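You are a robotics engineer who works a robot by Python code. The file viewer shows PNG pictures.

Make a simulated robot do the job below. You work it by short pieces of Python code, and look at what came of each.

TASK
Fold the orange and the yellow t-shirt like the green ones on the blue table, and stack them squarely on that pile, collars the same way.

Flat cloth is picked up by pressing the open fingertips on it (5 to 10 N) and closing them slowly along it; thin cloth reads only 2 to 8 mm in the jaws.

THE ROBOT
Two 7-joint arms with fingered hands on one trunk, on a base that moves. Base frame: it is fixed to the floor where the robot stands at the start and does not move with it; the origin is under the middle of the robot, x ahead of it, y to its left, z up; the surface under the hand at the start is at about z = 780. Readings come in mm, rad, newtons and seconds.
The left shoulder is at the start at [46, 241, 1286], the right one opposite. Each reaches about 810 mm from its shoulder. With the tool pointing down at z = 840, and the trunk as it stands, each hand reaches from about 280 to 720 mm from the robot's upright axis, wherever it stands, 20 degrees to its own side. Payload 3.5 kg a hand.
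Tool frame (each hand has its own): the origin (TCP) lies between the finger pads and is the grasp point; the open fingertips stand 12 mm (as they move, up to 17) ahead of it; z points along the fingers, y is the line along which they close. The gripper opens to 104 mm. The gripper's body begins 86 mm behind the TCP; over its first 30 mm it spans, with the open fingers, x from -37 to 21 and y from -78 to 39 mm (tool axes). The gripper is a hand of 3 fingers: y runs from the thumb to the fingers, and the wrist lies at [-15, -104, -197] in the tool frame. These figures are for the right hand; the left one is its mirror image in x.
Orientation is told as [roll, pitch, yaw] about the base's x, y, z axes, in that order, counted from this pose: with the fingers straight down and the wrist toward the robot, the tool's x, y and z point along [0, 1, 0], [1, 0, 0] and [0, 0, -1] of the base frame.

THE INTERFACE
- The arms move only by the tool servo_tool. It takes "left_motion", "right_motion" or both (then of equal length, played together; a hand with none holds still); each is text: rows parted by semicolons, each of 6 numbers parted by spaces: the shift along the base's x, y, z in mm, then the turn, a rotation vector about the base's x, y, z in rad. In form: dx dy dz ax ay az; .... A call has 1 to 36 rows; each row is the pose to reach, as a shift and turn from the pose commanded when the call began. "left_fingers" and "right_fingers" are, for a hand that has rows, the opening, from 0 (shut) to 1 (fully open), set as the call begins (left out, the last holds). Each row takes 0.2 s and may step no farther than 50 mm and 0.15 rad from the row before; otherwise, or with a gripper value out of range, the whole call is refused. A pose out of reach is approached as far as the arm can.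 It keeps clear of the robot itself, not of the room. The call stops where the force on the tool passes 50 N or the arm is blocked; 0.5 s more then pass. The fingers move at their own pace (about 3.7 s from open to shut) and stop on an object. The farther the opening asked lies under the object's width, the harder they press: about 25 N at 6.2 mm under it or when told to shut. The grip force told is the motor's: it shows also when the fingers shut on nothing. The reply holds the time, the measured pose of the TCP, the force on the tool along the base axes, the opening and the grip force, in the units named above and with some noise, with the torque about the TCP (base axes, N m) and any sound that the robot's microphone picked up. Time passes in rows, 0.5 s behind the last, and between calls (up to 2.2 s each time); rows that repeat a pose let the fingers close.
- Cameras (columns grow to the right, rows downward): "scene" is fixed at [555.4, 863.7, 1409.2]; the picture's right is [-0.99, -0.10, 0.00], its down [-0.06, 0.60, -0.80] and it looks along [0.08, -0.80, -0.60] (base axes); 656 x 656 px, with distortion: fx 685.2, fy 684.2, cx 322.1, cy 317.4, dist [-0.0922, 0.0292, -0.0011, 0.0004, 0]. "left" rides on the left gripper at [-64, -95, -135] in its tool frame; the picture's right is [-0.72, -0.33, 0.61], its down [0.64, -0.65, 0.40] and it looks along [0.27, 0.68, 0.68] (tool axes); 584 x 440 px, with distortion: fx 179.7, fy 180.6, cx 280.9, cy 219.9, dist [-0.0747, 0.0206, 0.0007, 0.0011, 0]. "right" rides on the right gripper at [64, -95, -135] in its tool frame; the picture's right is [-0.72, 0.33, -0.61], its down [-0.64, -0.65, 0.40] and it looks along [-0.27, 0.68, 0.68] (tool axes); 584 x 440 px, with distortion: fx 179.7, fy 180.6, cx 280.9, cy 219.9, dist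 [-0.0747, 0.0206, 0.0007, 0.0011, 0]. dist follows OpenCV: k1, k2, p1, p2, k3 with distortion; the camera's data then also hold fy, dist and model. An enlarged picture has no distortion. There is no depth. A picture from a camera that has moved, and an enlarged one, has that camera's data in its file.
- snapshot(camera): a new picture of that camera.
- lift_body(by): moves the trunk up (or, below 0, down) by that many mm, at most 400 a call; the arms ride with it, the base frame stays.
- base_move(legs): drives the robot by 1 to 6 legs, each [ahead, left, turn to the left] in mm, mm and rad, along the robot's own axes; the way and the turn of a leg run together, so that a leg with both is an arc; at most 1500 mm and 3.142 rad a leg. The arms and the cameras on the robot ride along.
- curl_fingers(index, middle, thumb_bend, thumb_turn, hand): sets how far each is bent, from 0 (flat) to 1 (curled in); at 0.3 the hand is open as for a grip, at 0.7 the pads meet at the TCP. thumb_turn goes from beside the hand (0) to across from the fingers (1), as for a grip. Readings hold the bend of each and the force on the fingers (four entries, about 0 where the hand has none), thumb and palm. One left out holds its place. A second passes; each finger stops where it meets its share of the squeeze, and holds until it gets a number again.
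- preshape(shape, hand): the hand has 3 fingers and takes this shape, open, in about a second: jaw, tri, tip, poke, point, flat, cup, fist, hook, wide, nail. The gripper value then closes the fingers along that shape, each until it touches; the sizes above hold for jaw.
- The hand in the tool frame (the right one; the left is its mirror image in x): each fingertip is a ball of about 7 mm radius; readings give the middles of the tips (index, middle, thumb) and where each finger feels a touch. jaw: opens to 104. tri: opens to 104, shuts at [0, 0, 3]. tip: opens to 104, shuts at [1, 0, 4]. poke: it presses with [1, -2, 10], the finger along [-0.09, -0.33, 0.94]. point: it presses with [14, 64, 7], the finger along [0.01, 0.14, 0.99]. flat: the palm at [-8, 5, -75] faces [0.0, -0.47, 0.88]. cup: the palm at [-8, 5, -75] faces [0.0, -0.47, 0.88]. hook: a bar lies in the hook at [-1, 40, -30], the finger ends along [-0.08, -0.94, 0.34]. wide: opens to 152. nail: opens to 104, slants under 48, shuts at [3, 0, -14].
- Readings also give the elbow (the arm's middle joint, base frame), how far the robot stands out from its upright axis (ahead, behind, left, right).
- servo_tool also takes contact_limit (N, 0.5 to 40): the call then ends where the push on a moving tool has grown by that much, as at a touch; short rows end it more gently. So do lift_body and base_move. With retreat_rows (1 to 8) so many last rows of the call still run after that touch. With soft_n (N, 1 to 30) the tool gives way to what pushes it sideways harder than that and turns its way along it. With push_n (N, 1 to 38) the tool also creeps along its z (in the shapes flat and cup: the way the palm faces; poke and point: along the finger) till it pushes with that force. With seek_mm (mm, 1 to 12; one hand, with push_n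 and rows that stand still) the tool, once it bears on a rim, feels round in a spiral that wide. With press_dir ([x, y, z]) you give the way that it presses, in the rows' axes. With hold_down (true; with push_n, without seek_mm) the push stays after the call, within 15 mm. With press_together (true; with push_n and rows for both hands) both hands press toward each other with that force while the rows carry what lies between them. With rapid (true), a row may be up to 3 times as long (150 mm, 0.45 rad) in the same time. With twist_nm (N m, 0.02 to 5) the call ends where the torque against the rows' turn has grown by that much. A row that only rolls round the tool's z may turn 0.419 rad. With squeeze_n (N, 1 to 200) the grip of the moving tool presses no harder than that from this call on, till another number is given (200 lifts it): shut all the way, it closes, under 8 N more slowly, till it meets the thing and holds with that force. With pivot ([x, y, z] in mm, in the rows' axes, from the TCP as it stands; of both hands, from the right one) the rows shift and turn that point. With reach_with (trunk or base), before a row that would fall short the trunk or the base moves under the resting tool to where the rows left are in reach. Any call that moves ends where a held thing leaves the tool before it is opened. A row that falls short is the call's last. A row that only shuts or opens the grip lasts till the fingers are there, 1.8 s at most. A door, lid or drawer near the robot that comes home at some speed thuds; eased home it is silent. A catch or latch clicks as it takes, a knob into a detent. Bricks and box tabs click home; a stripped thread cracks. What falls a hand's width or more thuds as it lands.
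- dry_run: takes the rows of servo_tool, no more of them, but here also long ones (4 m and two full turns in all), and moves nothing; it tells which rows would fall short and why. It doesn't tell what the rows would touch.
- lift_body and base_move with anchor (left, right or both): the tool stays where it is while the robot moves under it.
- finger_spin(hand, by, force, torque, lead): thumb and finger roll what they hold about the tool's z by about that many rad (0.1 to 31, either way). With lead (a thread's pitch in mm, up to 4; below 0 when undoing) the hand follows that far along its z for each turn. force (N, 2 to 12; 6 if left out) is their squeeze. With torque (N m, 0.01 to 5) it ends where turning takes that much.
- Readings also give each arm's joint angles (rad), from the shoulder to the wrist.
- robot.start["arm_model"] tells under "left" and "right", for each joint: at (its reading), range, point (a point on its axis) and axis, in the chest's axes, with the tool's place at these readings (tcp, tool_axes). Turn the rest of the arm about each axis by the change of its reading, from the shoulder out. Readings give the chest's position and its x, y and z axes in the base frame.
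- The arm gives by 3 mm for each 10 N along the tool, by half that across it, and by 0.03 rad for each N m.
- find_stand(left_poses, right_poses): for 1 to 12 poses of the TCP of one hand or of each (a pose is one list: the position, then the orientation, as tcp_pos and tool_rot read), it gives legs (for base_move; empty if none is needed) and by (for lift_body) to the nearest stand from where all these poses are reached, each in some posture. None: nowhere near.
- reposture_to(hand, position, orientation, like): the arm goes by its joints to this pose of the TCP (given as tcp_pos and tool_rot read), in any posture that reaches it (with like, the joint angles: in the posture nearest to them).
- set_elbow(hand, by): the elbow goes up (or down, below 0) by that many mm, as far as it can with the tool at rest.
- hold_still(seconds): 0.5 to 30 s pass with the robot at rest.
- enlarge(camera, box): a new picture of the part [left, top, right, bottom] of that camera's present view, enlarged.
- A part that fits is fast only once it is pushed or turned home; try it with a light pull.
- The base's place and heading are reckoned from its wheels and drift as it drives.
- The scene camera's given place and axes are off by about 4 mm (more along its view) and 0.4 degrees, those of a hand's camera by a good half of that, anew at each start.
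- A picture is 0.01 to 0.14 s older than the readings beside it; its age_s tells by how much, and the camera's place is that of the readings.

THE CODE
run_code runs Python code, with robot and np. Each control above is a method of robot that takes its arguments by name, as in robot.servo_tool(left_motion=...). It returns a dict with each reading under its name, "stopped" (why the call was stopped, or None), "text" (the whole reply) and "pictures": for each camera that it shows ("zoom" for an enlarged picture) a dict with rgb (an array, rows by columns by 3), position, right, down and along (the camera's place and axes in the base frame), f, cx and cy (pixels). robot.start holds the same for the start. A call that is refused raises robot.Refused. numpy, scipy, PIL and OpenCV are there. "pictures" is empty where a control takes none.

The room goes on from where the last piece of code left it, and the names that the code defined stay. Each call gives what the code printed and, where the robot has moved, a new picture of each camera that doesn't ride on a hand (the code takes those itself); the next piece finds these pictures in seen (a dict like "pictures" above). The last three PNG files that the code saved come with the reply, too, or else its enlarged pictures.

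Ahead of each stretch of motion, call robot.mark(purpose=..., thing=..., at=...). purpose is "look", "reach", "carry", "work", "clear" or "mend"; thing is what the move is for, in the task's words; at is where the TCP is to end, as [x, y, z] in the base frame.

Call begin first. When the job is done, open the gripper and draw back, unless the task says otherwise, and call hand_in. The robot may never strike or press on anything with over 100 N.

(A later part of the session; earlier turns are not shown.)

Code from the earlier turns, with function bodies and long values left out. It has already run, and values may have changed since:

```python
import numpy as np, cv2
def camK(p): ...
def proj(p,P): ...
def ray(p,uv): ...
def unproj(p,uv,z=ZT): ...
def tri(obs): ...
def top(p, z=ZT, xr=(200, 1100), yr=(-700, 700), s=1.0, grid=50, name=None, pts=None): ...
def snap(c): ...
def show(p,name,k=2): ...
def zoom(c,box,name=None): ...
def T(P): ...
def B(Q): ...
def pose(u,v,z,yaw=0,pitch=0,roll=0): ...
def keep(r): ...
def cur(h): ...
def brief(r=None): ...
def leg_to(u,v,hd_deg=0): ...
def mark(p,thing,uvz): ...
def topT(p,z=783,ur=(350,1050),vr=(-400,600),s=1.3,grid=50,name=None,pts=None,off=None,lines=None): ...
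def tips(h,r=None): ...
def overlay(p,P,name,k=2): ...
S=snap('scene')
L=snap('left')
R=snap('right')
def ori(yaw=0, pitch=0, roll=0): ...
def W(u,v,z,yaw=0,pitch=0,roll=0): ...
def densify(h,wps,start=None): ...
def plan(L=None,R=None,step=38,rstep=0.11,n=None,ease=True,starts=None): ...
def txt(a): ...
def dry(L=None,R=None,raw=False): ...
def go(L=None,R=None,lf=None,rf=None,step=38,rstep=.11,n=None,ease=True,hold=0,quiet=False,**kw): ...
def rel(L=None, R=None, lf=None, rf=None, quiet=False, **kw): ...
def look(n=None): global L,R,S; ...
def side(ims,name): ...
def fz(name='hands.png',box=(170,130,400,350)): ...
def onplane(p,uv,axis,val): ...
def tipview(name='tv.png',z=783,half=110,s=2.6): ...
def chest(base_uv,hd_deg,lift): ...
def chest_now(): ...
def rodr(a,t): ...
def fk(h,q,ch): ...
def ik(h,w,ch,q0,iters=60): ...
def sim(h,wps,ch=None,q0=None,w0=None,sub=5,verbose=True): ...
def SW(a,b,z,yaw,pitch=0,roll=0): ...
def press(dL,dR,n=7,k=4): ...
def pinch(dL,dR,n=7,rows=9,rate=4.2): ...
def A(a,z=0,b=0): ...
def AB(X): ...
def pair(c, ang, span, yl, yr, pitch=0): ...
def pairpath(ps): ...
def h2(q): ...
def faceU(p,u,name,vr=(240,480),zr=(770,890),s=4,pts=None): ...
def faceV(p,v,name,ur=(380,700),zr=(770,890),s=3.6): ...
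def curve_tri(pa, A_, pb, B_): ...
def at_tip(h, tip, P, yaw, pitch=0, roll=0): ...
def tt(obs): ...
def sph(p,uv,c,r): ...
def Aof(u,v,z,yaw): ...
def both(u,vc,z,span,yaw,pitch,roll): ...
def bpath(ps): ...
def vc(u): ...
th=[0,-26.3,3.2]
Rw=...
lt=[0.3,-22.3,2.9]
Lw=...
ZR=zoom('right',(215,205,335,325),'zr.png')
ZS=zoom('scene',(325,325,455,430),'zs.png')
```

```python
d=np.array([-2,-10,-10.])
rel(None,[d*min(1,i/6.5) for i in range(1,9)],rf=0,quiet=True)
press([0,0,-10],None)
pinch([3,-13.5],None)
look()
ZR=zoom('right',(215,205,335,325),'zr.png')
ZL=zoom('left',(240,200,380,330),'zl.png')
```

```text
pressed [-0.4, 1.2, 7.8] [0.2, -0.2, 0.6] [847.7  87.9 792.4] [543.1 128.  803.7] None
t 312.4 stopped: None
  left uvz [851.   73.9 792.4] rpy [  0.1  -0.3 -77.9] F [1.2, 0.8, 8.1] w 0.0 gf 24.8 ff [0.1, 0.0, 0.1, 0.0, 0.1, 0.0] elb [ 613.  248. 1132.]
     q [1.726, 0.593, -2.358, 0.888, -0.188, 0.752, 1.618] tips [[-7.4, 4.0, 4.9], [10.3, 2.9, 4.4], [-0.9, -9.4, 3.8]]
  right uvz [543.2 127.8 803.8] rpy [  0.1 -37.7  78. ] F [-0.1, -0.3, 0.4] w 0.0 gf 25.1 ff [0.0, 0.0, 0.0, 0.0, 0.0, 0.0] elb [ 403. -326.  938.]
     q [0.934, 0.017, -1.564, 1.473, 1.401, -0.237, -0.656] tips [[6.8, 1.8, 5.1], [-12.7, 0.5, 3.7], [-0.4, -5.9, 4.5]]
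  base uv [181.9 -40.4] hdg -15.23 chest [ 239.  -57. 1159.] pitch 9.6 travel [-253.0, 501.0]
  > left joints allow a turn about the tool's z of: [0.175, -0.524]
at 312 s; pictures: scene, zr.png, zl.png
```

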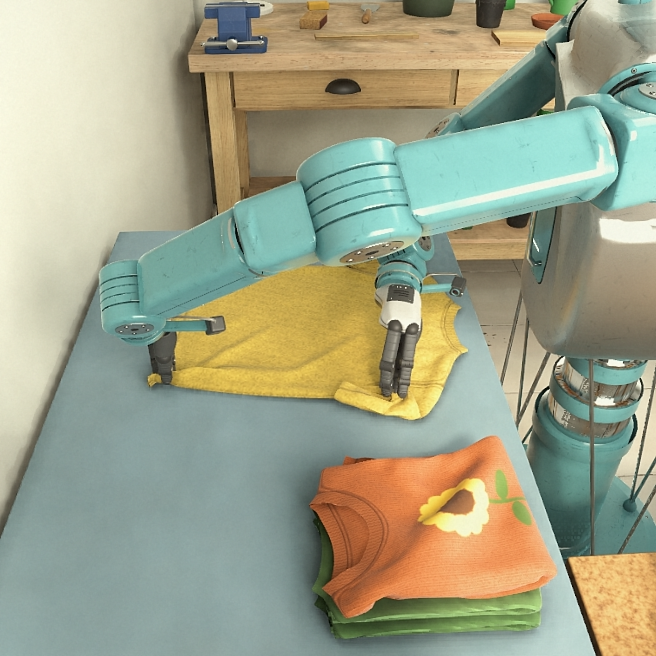

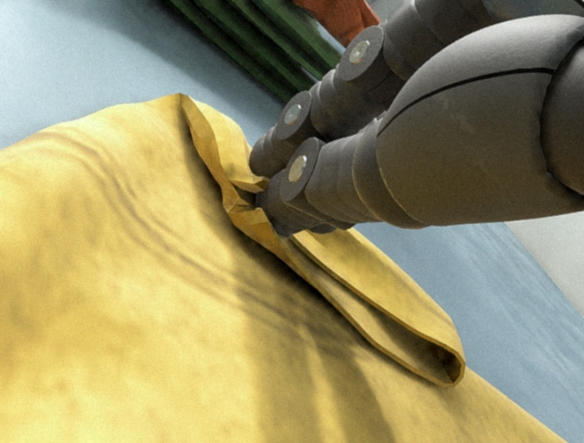

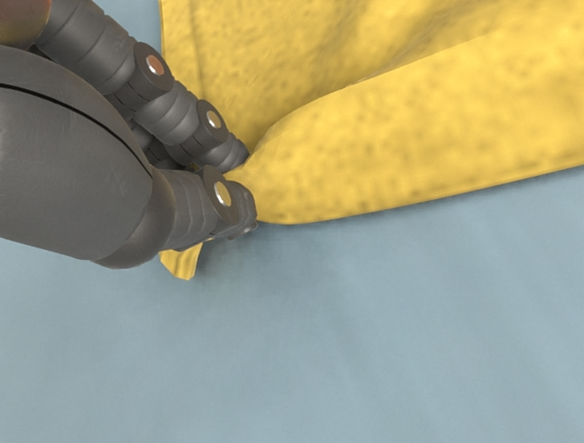

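```python
Rw=[W(543,105,845,78,-34),W(541,55,882,78,-30),W(538,-10,874,78,-30),W(536,-58,842,78,-33),W(535,-84,811,78,-36)]
Lw=[W(851,70,803,-78,0),W(851,58,813,-78,4),W(850,42,818,-78,10),W(849,28,815,-78,16),W(849,19,809,-78,20)]
sim('left',Lw);sim('right',Rw);dry(Lw,Rw)
```

```text
left [851.  70. 803.] err 0/0.00 worst 0 q [ 1.76  0.59 -2.37  0.91 -0.2   0.75  1.65] elb [ 613.  248. 1141.] wr [ 844.  175. 1000.]
left [851.  58. 813.] err 0/0.00 worst 0 q [ 1.82  0.53 -2.45  0.93 -0.23  0.75  1.75] elb [ 618.  231. 1156.] wr [ 847.  150. 1017.]
left [850.  42. 818.] err 0/0.00 worst 0 q [ 1.86  0.42 -2.53  0.9  -0.27  0.76  1.88] elb [ 622.  200. 1166.] wr [ 850.  112. 1030.]
left [849.  28. 815.] err 0/0.00 worst 0 q [ 1.84  0.32 -2.55  0.82 -0.37  0.82  2.01] elb [ 624.  171. 1161.] wr [ 854.   76. 1033.]
left [849.  19. 809.] err 0/0.00 worst 0 q [ 1.8   0.25 -2.55  0.72 -0.42  0.89  2.07] elb [ 623.  149. 1149.] wr [ 857.   52. 1030.]
right [543. 105. 845.] err 0/0.00 worst 0 q [ 0.95  0.08 -1.44  1.66  1.09 -0.45 -0.32] elb [ 403. -346.  943.] wr [517. -91. 950.]
right [541.  55. 882.] err 0/0.00 worst 0 q [ 1.02  0.21 -1.37  1.87  1.08 -0.61 -0.19] elb [ 407. -388.  962.] wr [ 516. -133. 1001.]
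right [538. -10. 874.] err 0/0.00 worst 0 q [ 1.04  0.42 -1.38  1.96  1.27 -0.56 -0.36] elb [ 384. -446.  975.] wr [ 513. -198.  993.]
right [536. -58. 842.] err 0/0.00 worst 0 q [ 0.96  0.57 -1.37  1.92  1.63 -0.47 -0.8 ] elb [ 347. -478.  971.] wr [ 510. -252.  951.]
right [535. -84. 811.] err 0/0.00 worst 0 q [ 0.8   0.6  -1.26  1.83  1.89 -0.54 -1.19] elb [ 313. -480.  949.] wr [ 508. -283.  909.]
every row is in reach
at 312 s; pictures: scene
```

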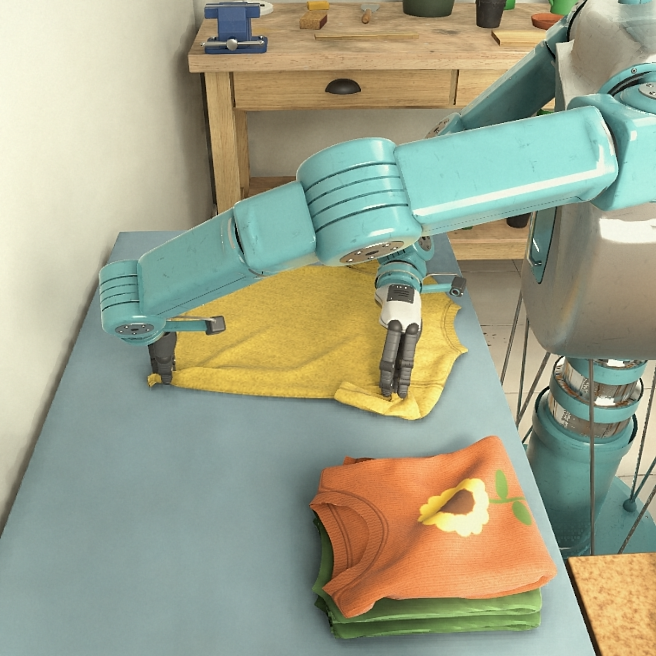

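```python
mark('work','left side of the yellow t-shirt',(535,-84,811))
go(Lw,Rw,step=20,rstep=.07,hold=1)
look(); topT(S,789,(400,950),(-300,220),1.7,name='top.png',lines=[[(420,vc(420)+89),(880,vc(880)+89)]],off=None); show(L,'l.png',2); show(R,'r.png',2)
```

```text
t 316.4 stopped: None
  left uvz [847.2  19.6 804.6] rpy [  0.   20.4 -77.9] F [0.2, -0.9, 0.2] w 0.0 gf 24.9 ff [0.0, 0.0, 0.0, 0.0, 0.1, 0.0] elb [ 624.  166. 1131.]
     q [1.714, 0.33, -2.217, 0.724, -0.81, 0.948, 2.21] tips [[-7.4, 4.0, 4.9], [10.3, 2.9, 4.4], [0.3, -7.7, 4.0]]
  right uvz [535.7 -84.3 810.7] rpy [ -0.1 -36.   78. ] F [0.2, 0.5, 0.4] w 0.0 gf 24.9 ff [0.0, 0.1, 0.0, 0.0, 0.0, 0.1] elb [ 312. -479.  947.]
     q [0.794, 0.6, -1.241, 1.833, 1.871, -0.545, -1.185] tips [[6.8, 1.8, 5.1], [-13.6, -0.2, 4.5], [-2.1, -6.1, 3.7]]
  base uv [181.9 -40.4] hdg -15.23 chest [ 239.  -57. 1159.] pitch 9.7 travel [-253.0, 501.0]
  > left joints allow a turn about the tool's z of: [0.175, -0.349]
  > right joints allow a turn about the tool's z of: [0.175, -4.712]
at 316 s; pictures: scene, top.png, l.png, r.png
```

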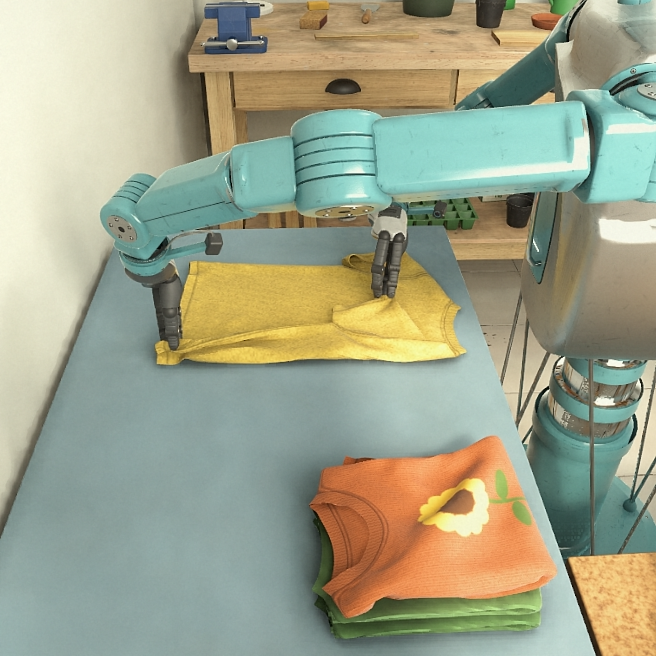

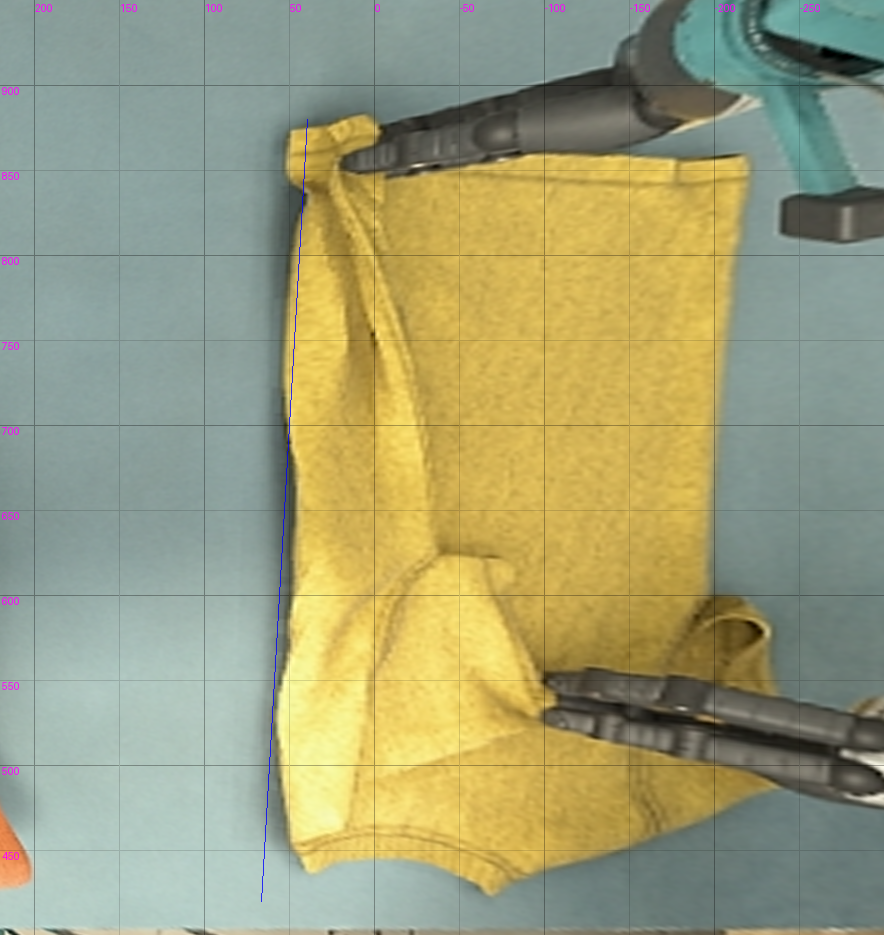

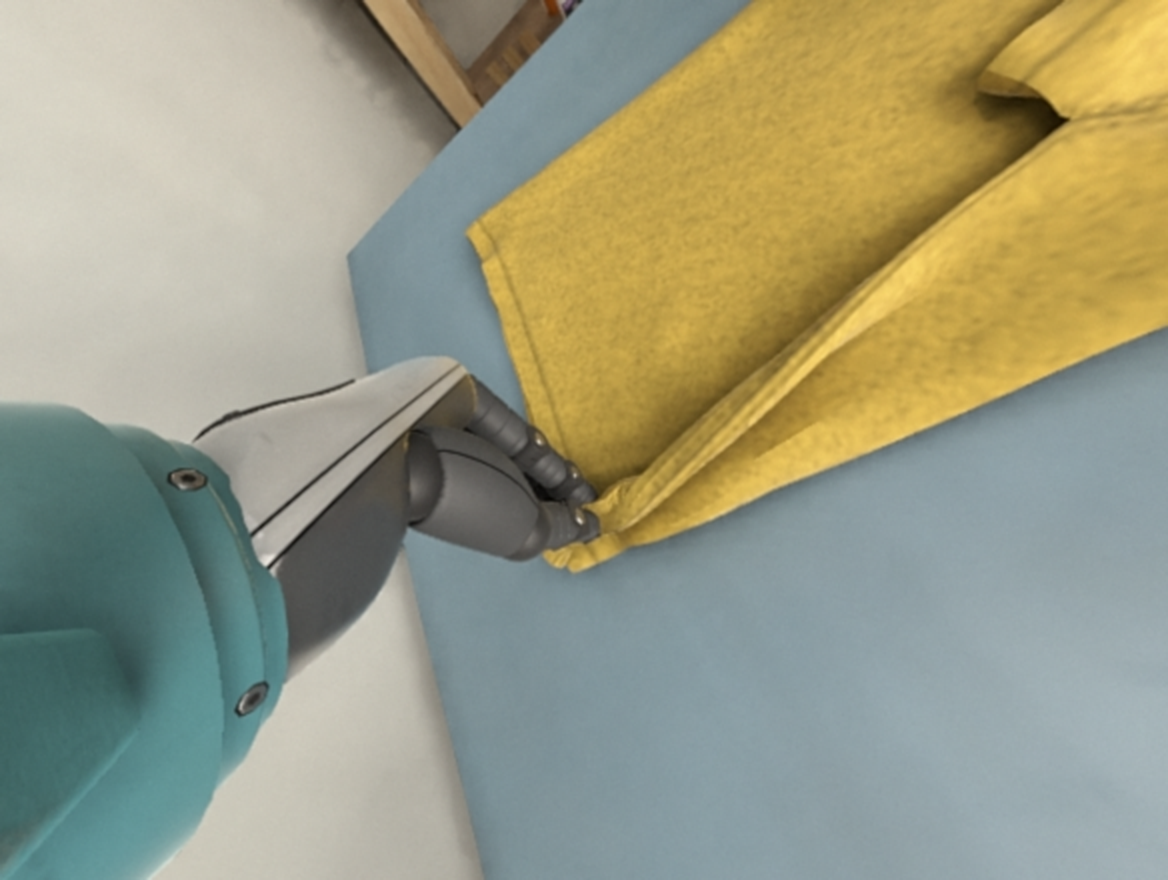

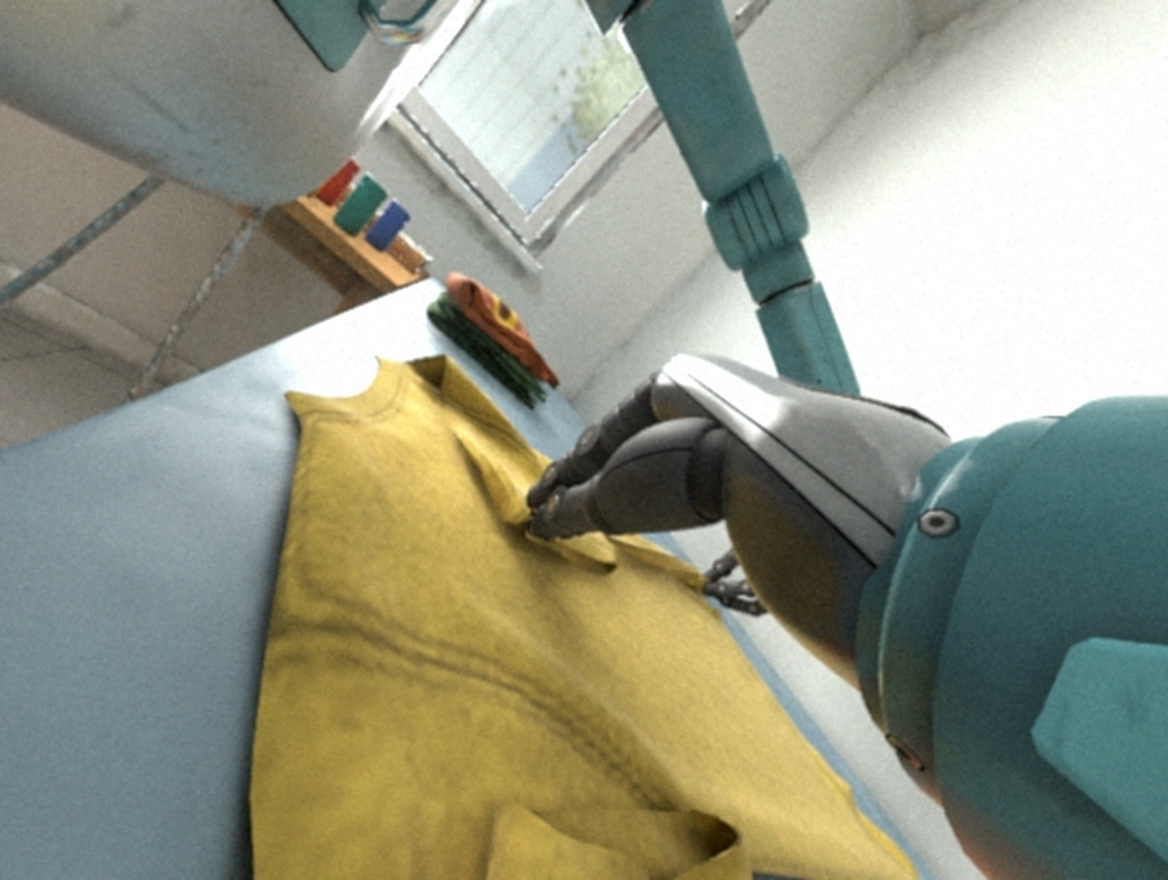

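```python
ZL=zoom('left',(250,205,370,310),'zl.png')
ZS=zoom('scene',(135,305,265,385),'zs.png')
topT(L,790,(600,920),(-230,120),2.4,name='tl.png',lines=[[(420,vc(420)+89),(880,vc(880)+89)]])
```

```text
at 316 s; pictures: zl.png, zs.png, tl.png
```

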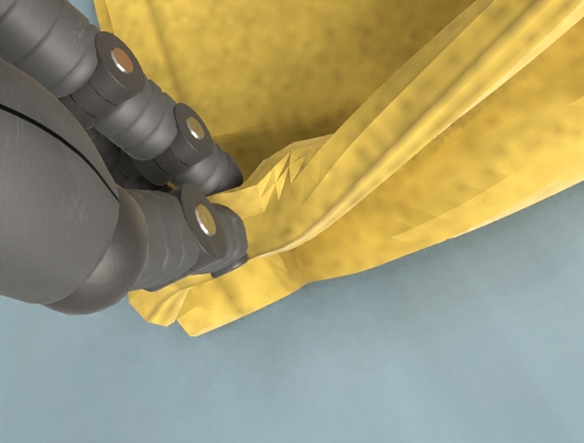

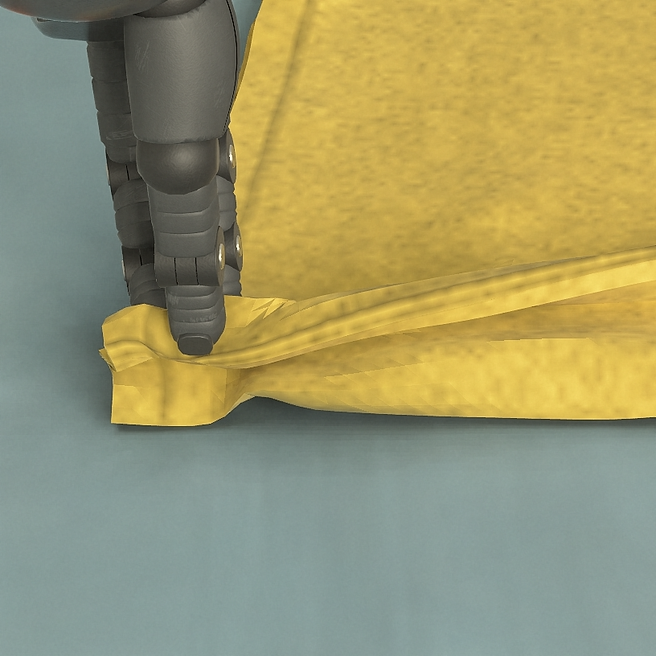

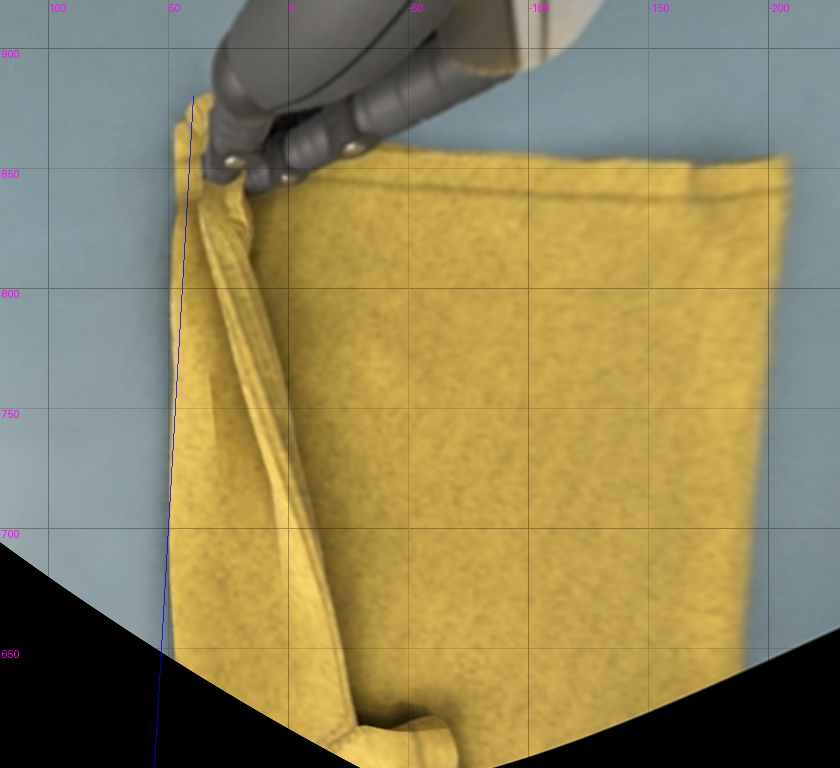

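```python
mark('work','left side of the yellow t-shirt',(846,-55,803))
go([W(847,1,805,-78,4)],[W(535,-86,811,78,-36)],lf=.28,rf=.3,n=6,ease=False,quiet=True)
Lw=[W(847,-20,803,-78,-3),W(846,-52,803,-78,-5),W(845,-66,812,-76,-8),W(843,-72,845,-68,-14)]
Rw=[W(534,-95,815,78,-35),W(532,-112,830,76,-32),W(531,-122,850,72,-28),W(535,-130,885,62,-22)]
dry(Lw,Rw)
go(Lw,Rw,step=11,rstep=.08,hold=1)
look(); topT(S,789,(400,950),(-300,220),1.7,name='top.png',lines=[[(420,vc(420)+89),(880,vc(880)+89)]],off=None); show(L,'l.png',2); show(R,'r.png',2)
```

```text
every row is in reach
t 321.3 stopped: None
  left uvz [842.9 -72.1 844.9] rpy [ -0.1 -13.9 -68.3] F [0.5, 0.3, -0.5] w 28.2 gf 0.0 ff [0.1, 0.1, 0.0, 0.1, 0.0, 0.0] elb [ 614.  244. 1127.]
     q [1.674, 0.597, -1.988, 1.197, -0.658, 0.374, 2.166] tips [[-5.9, 21.9, 4.1], [11.2, 22.0, 3.9], [-0.3, -23.3, 3.2]]
  right uvz [ 535.5 -129.9  885. ] rpy [  0.4 -22.3  62.1] F [0.1, 0.0, 0.1] w 32.5 gf 0.0 ff [0.0, 0.0, 0.0, 0.0, 0.1, 0.0] elb [ 323. -526. 1010.]
     q [1.037, 0.773, -1.293, 2.246, 1.019, -0.649, 0.033] tips [[5.7, 23.6, 3.9], [-10.7, 23.4, 4.0], [1.7, -24.2, 2.8]]
  base uv [181.9 -40.4] hdg -15.23 chest [ 239.  -57. 1160.] pitch 9.6 travel [-253.0, 501.0]
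  > left joints allow a turn about the tool's z of: [0.698, -0.349]
  > right joints allow a turn about the tool's z of: [1.571, -5.061]
at 321 s; pictures: scene, top.png, l.png, r.png
```

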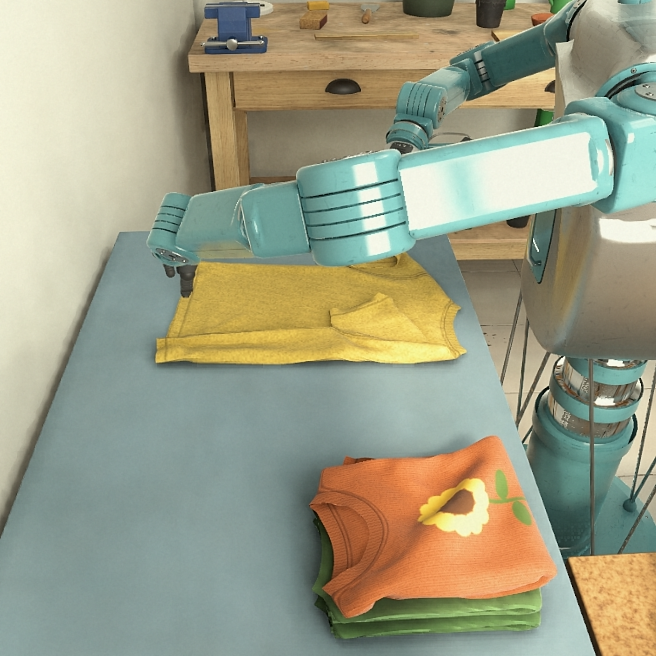

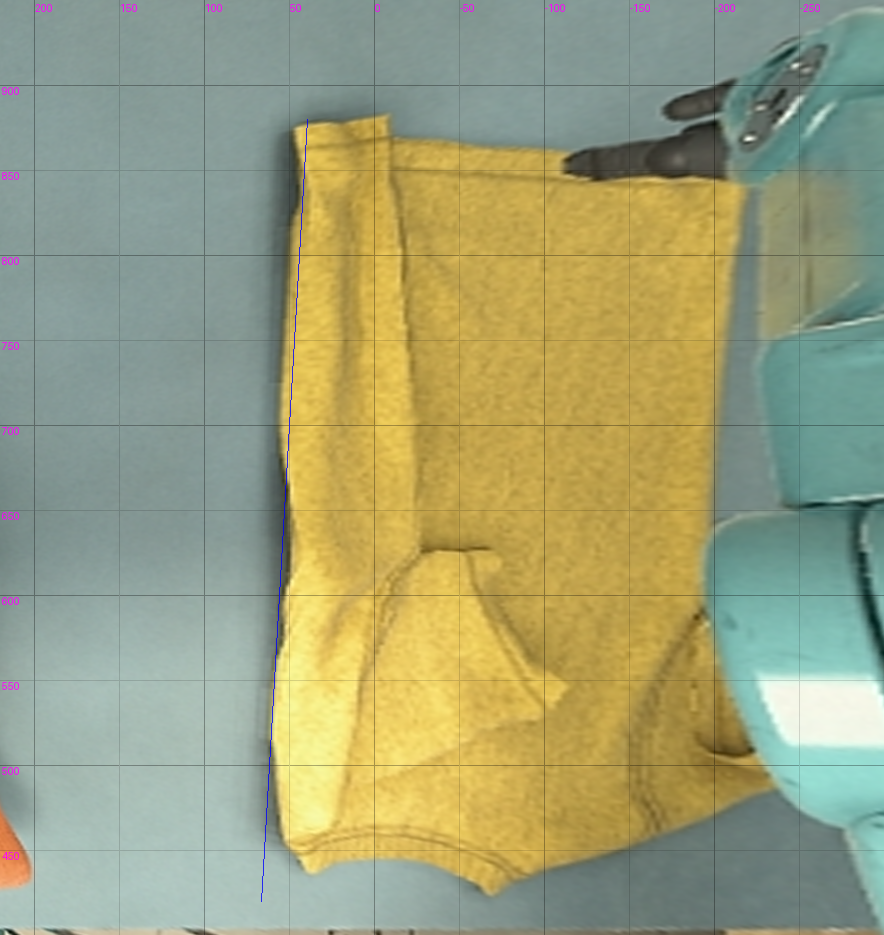

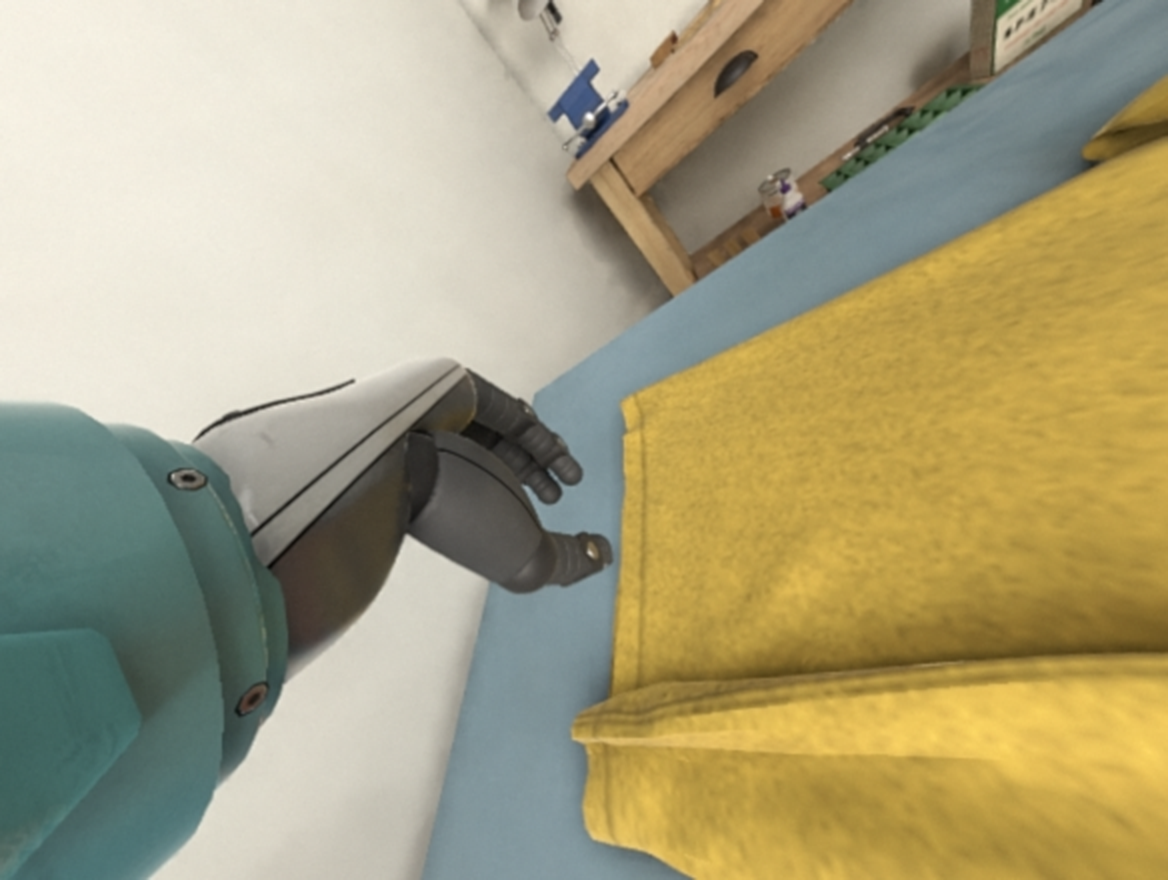

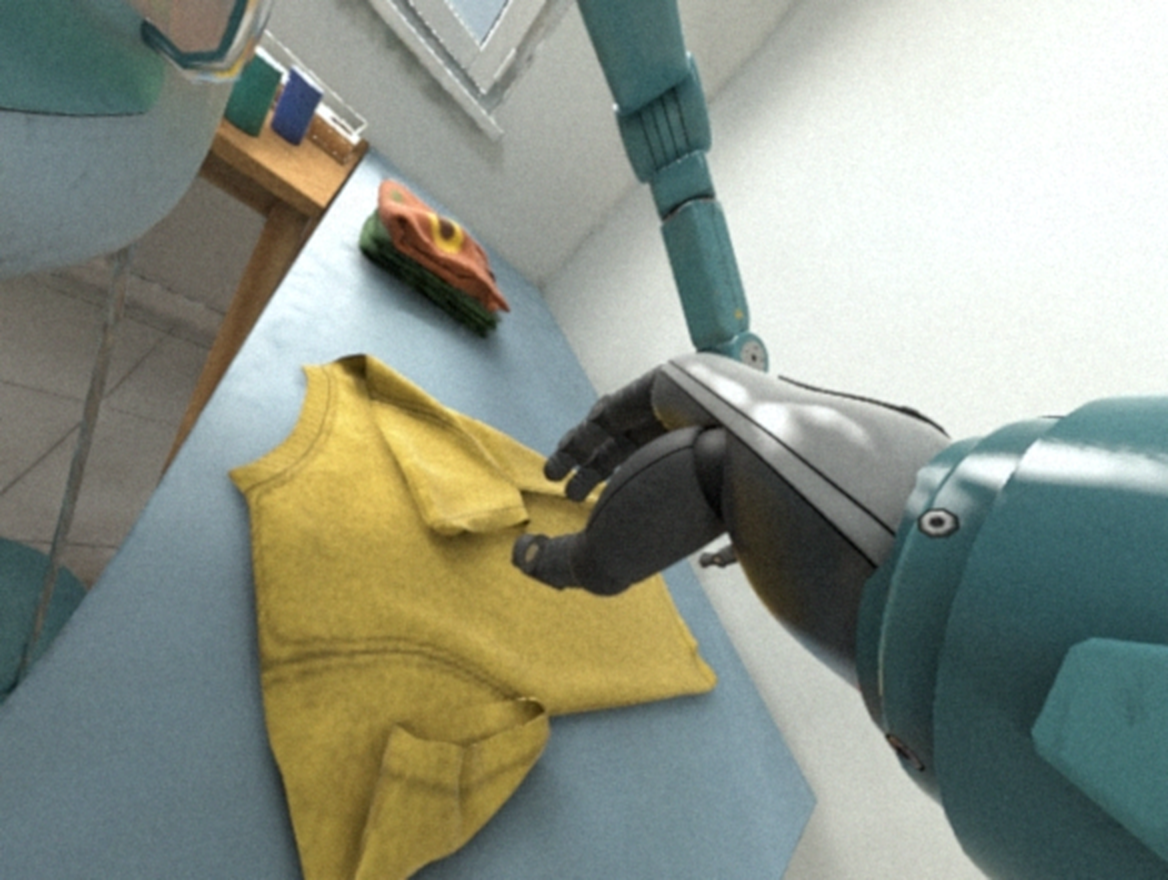

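```python
ZL=zoom('left',(270,290,500,440),'zl.png')
ZS=zoom('scene',(140,290,350,390),'zs.png')
topT(L,790,(600,920),(-230,120),2.4,name='tl.png',lines=[[(420,vc(420)+89),(880,vc(880)+89)]])
curve_tri(S,[(157,340),(170,339),(200,336),(240,332),(280,329)],L,[h2(q) for q in [(575,718),(620,695),(700,682),(800,673),(950,662),(1100,653),(1165,653)]])
```

```text
(157, 340) [877.   7. 797.] 1.0 [287. 359.]
(170, 339) [860.   1. 794.] 0.2 [302. 351.]
(200, 336) [818.  -7. 793.] 0.1 [344. 342.]
(240, 332) [759.  -8. 797.] 0.0 [424. 334.]
(280, 329) [701. -11. 799.] 0.0 [582. 326.]
at 321 s; pictures: zl.png, zs.png, tl.png
```

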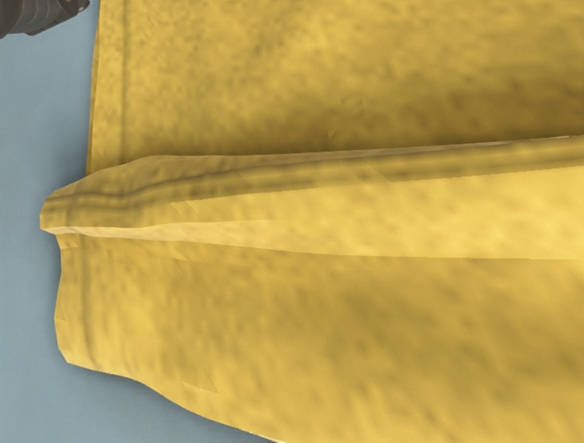

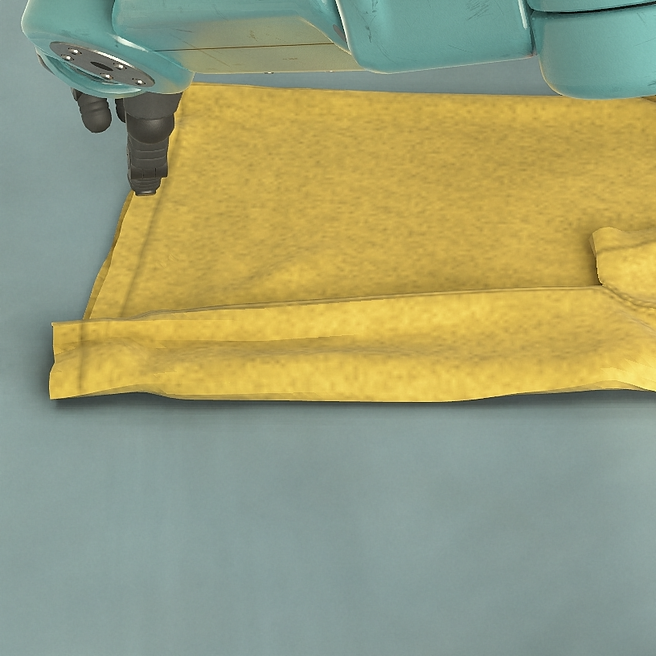

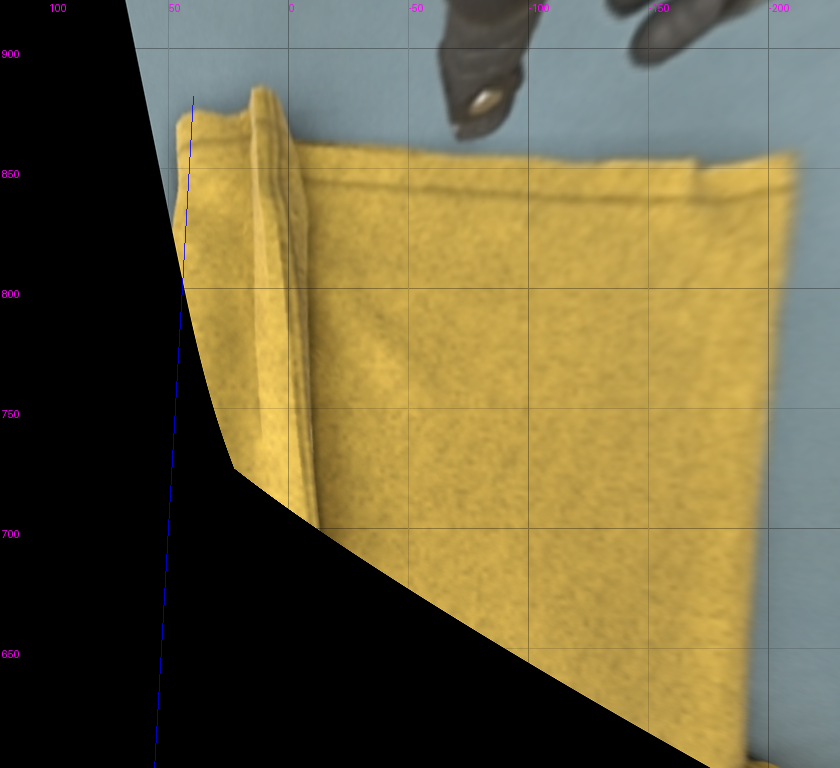

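```python
Lw=[W(750,-50,890,-65,-18),W(645,-55,905,-62,-20)]
Rw=[W(620,-195,905,58,-22),W(720,-215,900,55,-20)]
o1=sim('left',Lw);o2=sim('right',Rw);dry(Lw,Rw)
ch=chest((181,-30),13,-130)
sim('left',[Lw[-1],W(515,-110,870,-74,-28),W(518,-228,814,-82,-38),W(520,-130,885,-82,-28),W(530,-5,815,-82,-28)],ch,o1[-1][0])
sim('right',[Rw[-1],W(828,-186,830,65,-8),W(828,-186,793,74,0),W(830,-112,808,74,18),W(834,-40,803,74,-5)],ch,o2[-1][0])
ZR=zoom('right',(120,320,300,440),'zr.png')
```

```text
left [750. -50. 890.] err 0/0.00 worst 0 q [ 2.09  0.75 -2.45  1.84 -0.7  -0.08  2.42] elb [ 590.  297. 1216.] wr [ 696.  102. 1045.]
left [645. -55. 905.] err 0/0.00 worst 0 q [ 2.19  0.81 -2.53  2.31 -0.19 -0.49  1.92] elb [ 577.  316. 1230.] wr [ 581.   98. 1055.]
right [ 620. -195.  905.] err 0/0.00 worst 0 q [ 1.2   0.8  -1.27  1.98  1.45 -0.61 -0.3 ] elb [ 337. -538. 1046.] wr [ 542. -348. 1049.]
right [ 720. -215.  900.] err 0/0.00 worst 0 q [ 1.28  0.58 -1.24  1.52  1.66 -0.71 -0.57] elb [ 393. -495. 1047.] wr [ 637. -359. 1050.]
every row is in reach
left [645. -55. 905.] err 0/0.00 worst 0 q [ 2.01  0.14 -2.22  1.8  -0.13 -0.19  1.98] elb [ 492.  308. 1217.] wr [ 581.   98. 1055.]
left [ 515. -110.  870.] err 0/0.00 worst 0 q [ 1.74  0.15 -2.16  2.06 -0.36 -0.43  1.85] elb [ 498.  311. 1139.] wr [479.  72. 995.]
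left [ 518. -228.  814.] err 0/0.00 worst 0 q [ 1.22 -0.06 -1.9   1.52 -0.75 -0.09  1.81] elb [467. 238. 997.] wr [505. -24. 905.]
left [ 520. -130.  885.] err 0/0.00 worst 0 q [ 1.77  0.1  -2.11  1.95 -0.45 -0.21  1.94] elb [ 502.  298. 1149.] wr [ 509.   55. 1010.]
left [530.  -5. 815.] err 0/0.00 worst 0 q [ 1.44  0.56 -1.97  1.92 -0.71  0.13  1.76] elb [ 425.  414. 1063.] wr [519. 180. 940.]
right [ 720. -215.  900.] err 0/0.00 worst 0 q [ 1.01  1.49 -1.17  2.03  1.84 -0.35 -0.54] elb [ 427. -526. 1130.] wr [ 637. -359. 1050.]
right [ 828. -186.  830.] err 0/0.00 worst 0 q [ 1.18  0.94 -1.16  1.31  1.84 -0.82 -0.85] elb [ 537. -429. 1058.] wr [ 786. -311. 1011.]
right [ 828. -186.  793.] err 0/0.00 worst 0 q [ 1.22  0.8  -1.21  1.09  1.82 -0.98 -1.03] elb [ 560. -392. 1050.] wr [ 814. -291.  990.]
right [ 830. -112.  808.] err 0/0.00 worst 0 q [ 1.44  0.51 -1.42  0.97  1.55 -1.15 -0.67] elb [ 603. -304. 1075.] wr [ 834. -153. 1028.]
right [834. -40. 803.] err 0/0.00 worst 0 q [ 1.27  0.53 -1.24  1.04  1.7  -0.86 -0.82] elb [ 588. -316. 1039.] wr [ 815. -161.  990.]
at 321 s; pictures: scene, zr.png
```

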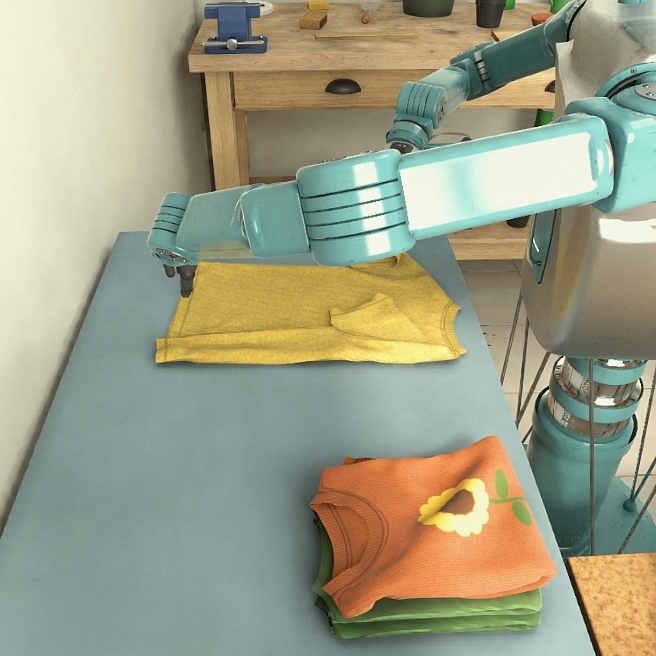

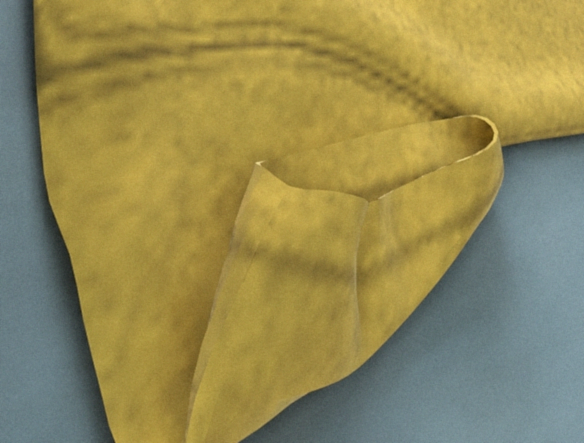

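```python
ZRc=ZR
mark('reach','right hem corner and right sleeve of the yellow t-shirt',(828,-186,835))
go(Lw,Rw,lf=.35,rf=.28,quiet=True)
r=keep(robot.base_move(legs=[leg_to(181,-35,12)],anchor='both')); print(r['stopped'])
Lw=[W(517,-125,868,-76,-28)];Rw=[W(826,-184,835,66,-8)]
dry(Lw,Rw)
go(Lw,Rw,hold=1)
look(); topT(S,789,(400,950),(-300,220),1.7,name='top.png',lines=[[(420,vc(420)+89),(880,vc(880)+89)]],off=None); show(L,'l.png',2); show(R,'r.png',2)
```

```text
None
every row is in reach
t 330.0 stopped: None
  left uvz [ 516.6 -125.5  867.8] rpy [ -0.  -28.1 -76. ] F [0.5, 0.5, 0.4] w 35.9 gf 0.1 ff [0.1, 0.0, 0.0, 0.0, 0.0, 0.1] elb [ 495.  302. 1128.]
     q [1.698, 0.147, -2.121, 2.004, -0.335, -0.356, 1.785] tips [[-6.1, 25.1, 3.2], [10.9, 26.0, 4.7], [0.3, -25.7, 3.3]]
  right uvz [ 825.9 -183.8  835.1] rpy [-0.1 -8.1 65.8] F [-0.4, 0.0, 0.4] w 30.3 gf 0.1 ff [0.1, 0.0, 0.0, 0.1, 0.0, 0.0] elb [ 535. -429. 1053.]
     q [1.155, 0.904, -1.1, 1.293, 1.794, -0.862, -0.841] tips [[6.8, 21.7, 4.4], [-10.6, 20.9, 4.3], [0.1, -22.9, 3.4]]
  base uv [181.9 -37.3] hdg 12.44 chest [ 239.  -22. 1159.] pitch 9.7 travel [-253.0, 501.0]
  > left joints allow a turn about the tool's z of: [4.014, -0.349]
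  > right joints allow a turn about the tool's z of: [3.316, -0.873]
at 330 s; pictures: scene, top.png, l.png, r.png
```

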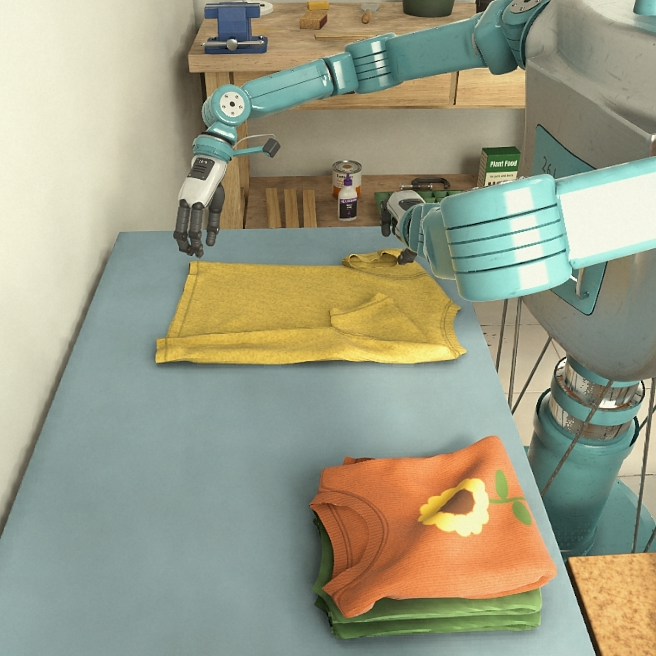

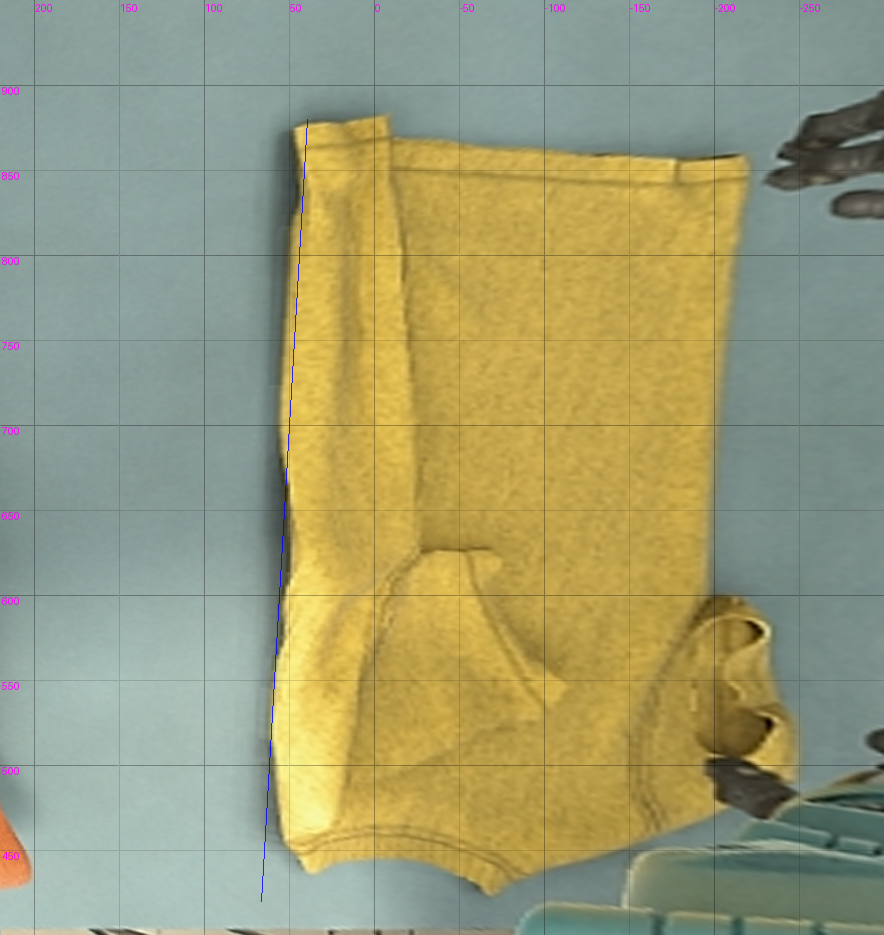

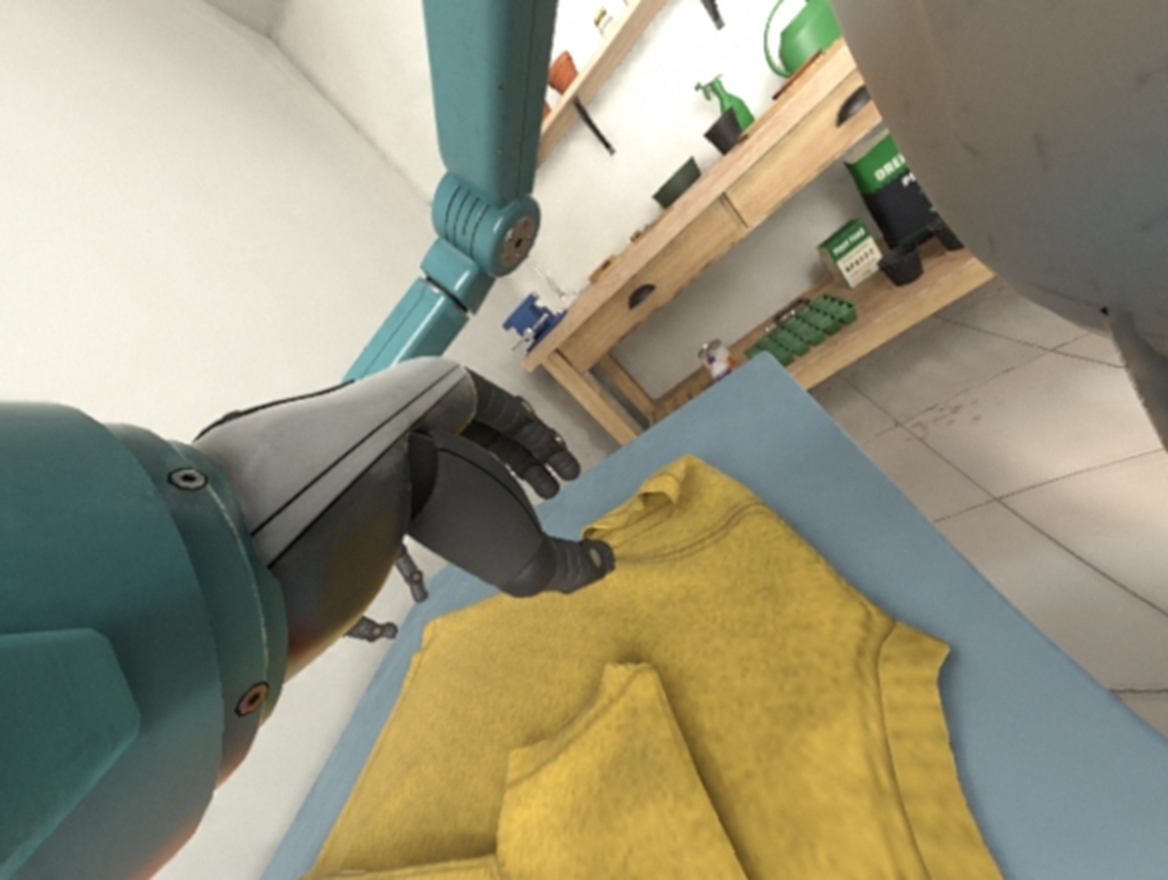

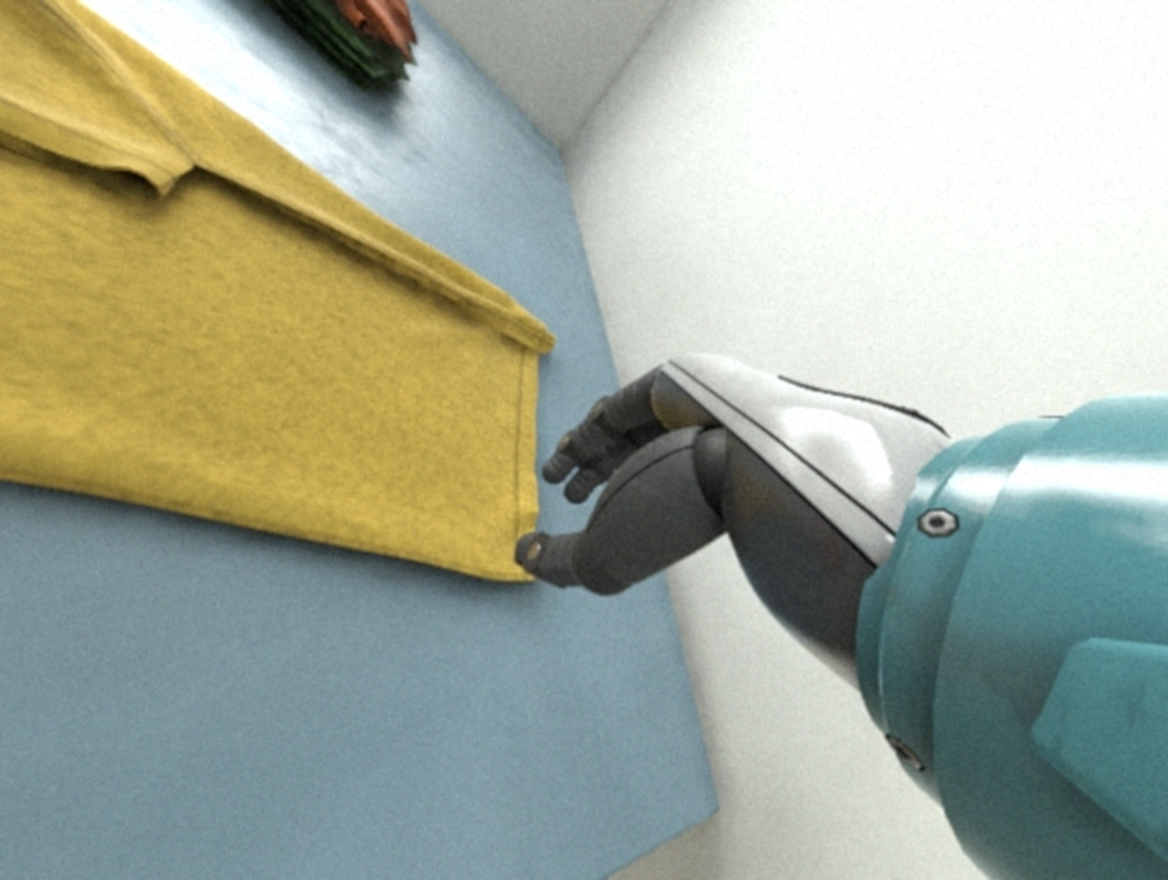

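```python
ZL=zoom('left',(285,215,375,285),'zl.png')
ZS=zoom('scene',(335,235,425,290),'zs.png')
topT(R,787,(560,900),(-260,80),2.4,name='tr.png',lines=[[(420,vc(420)-88),(880,vc(880)-88)]])
```

```text
at 330 s; pictures: zl.png, zs.png, tr.png
```

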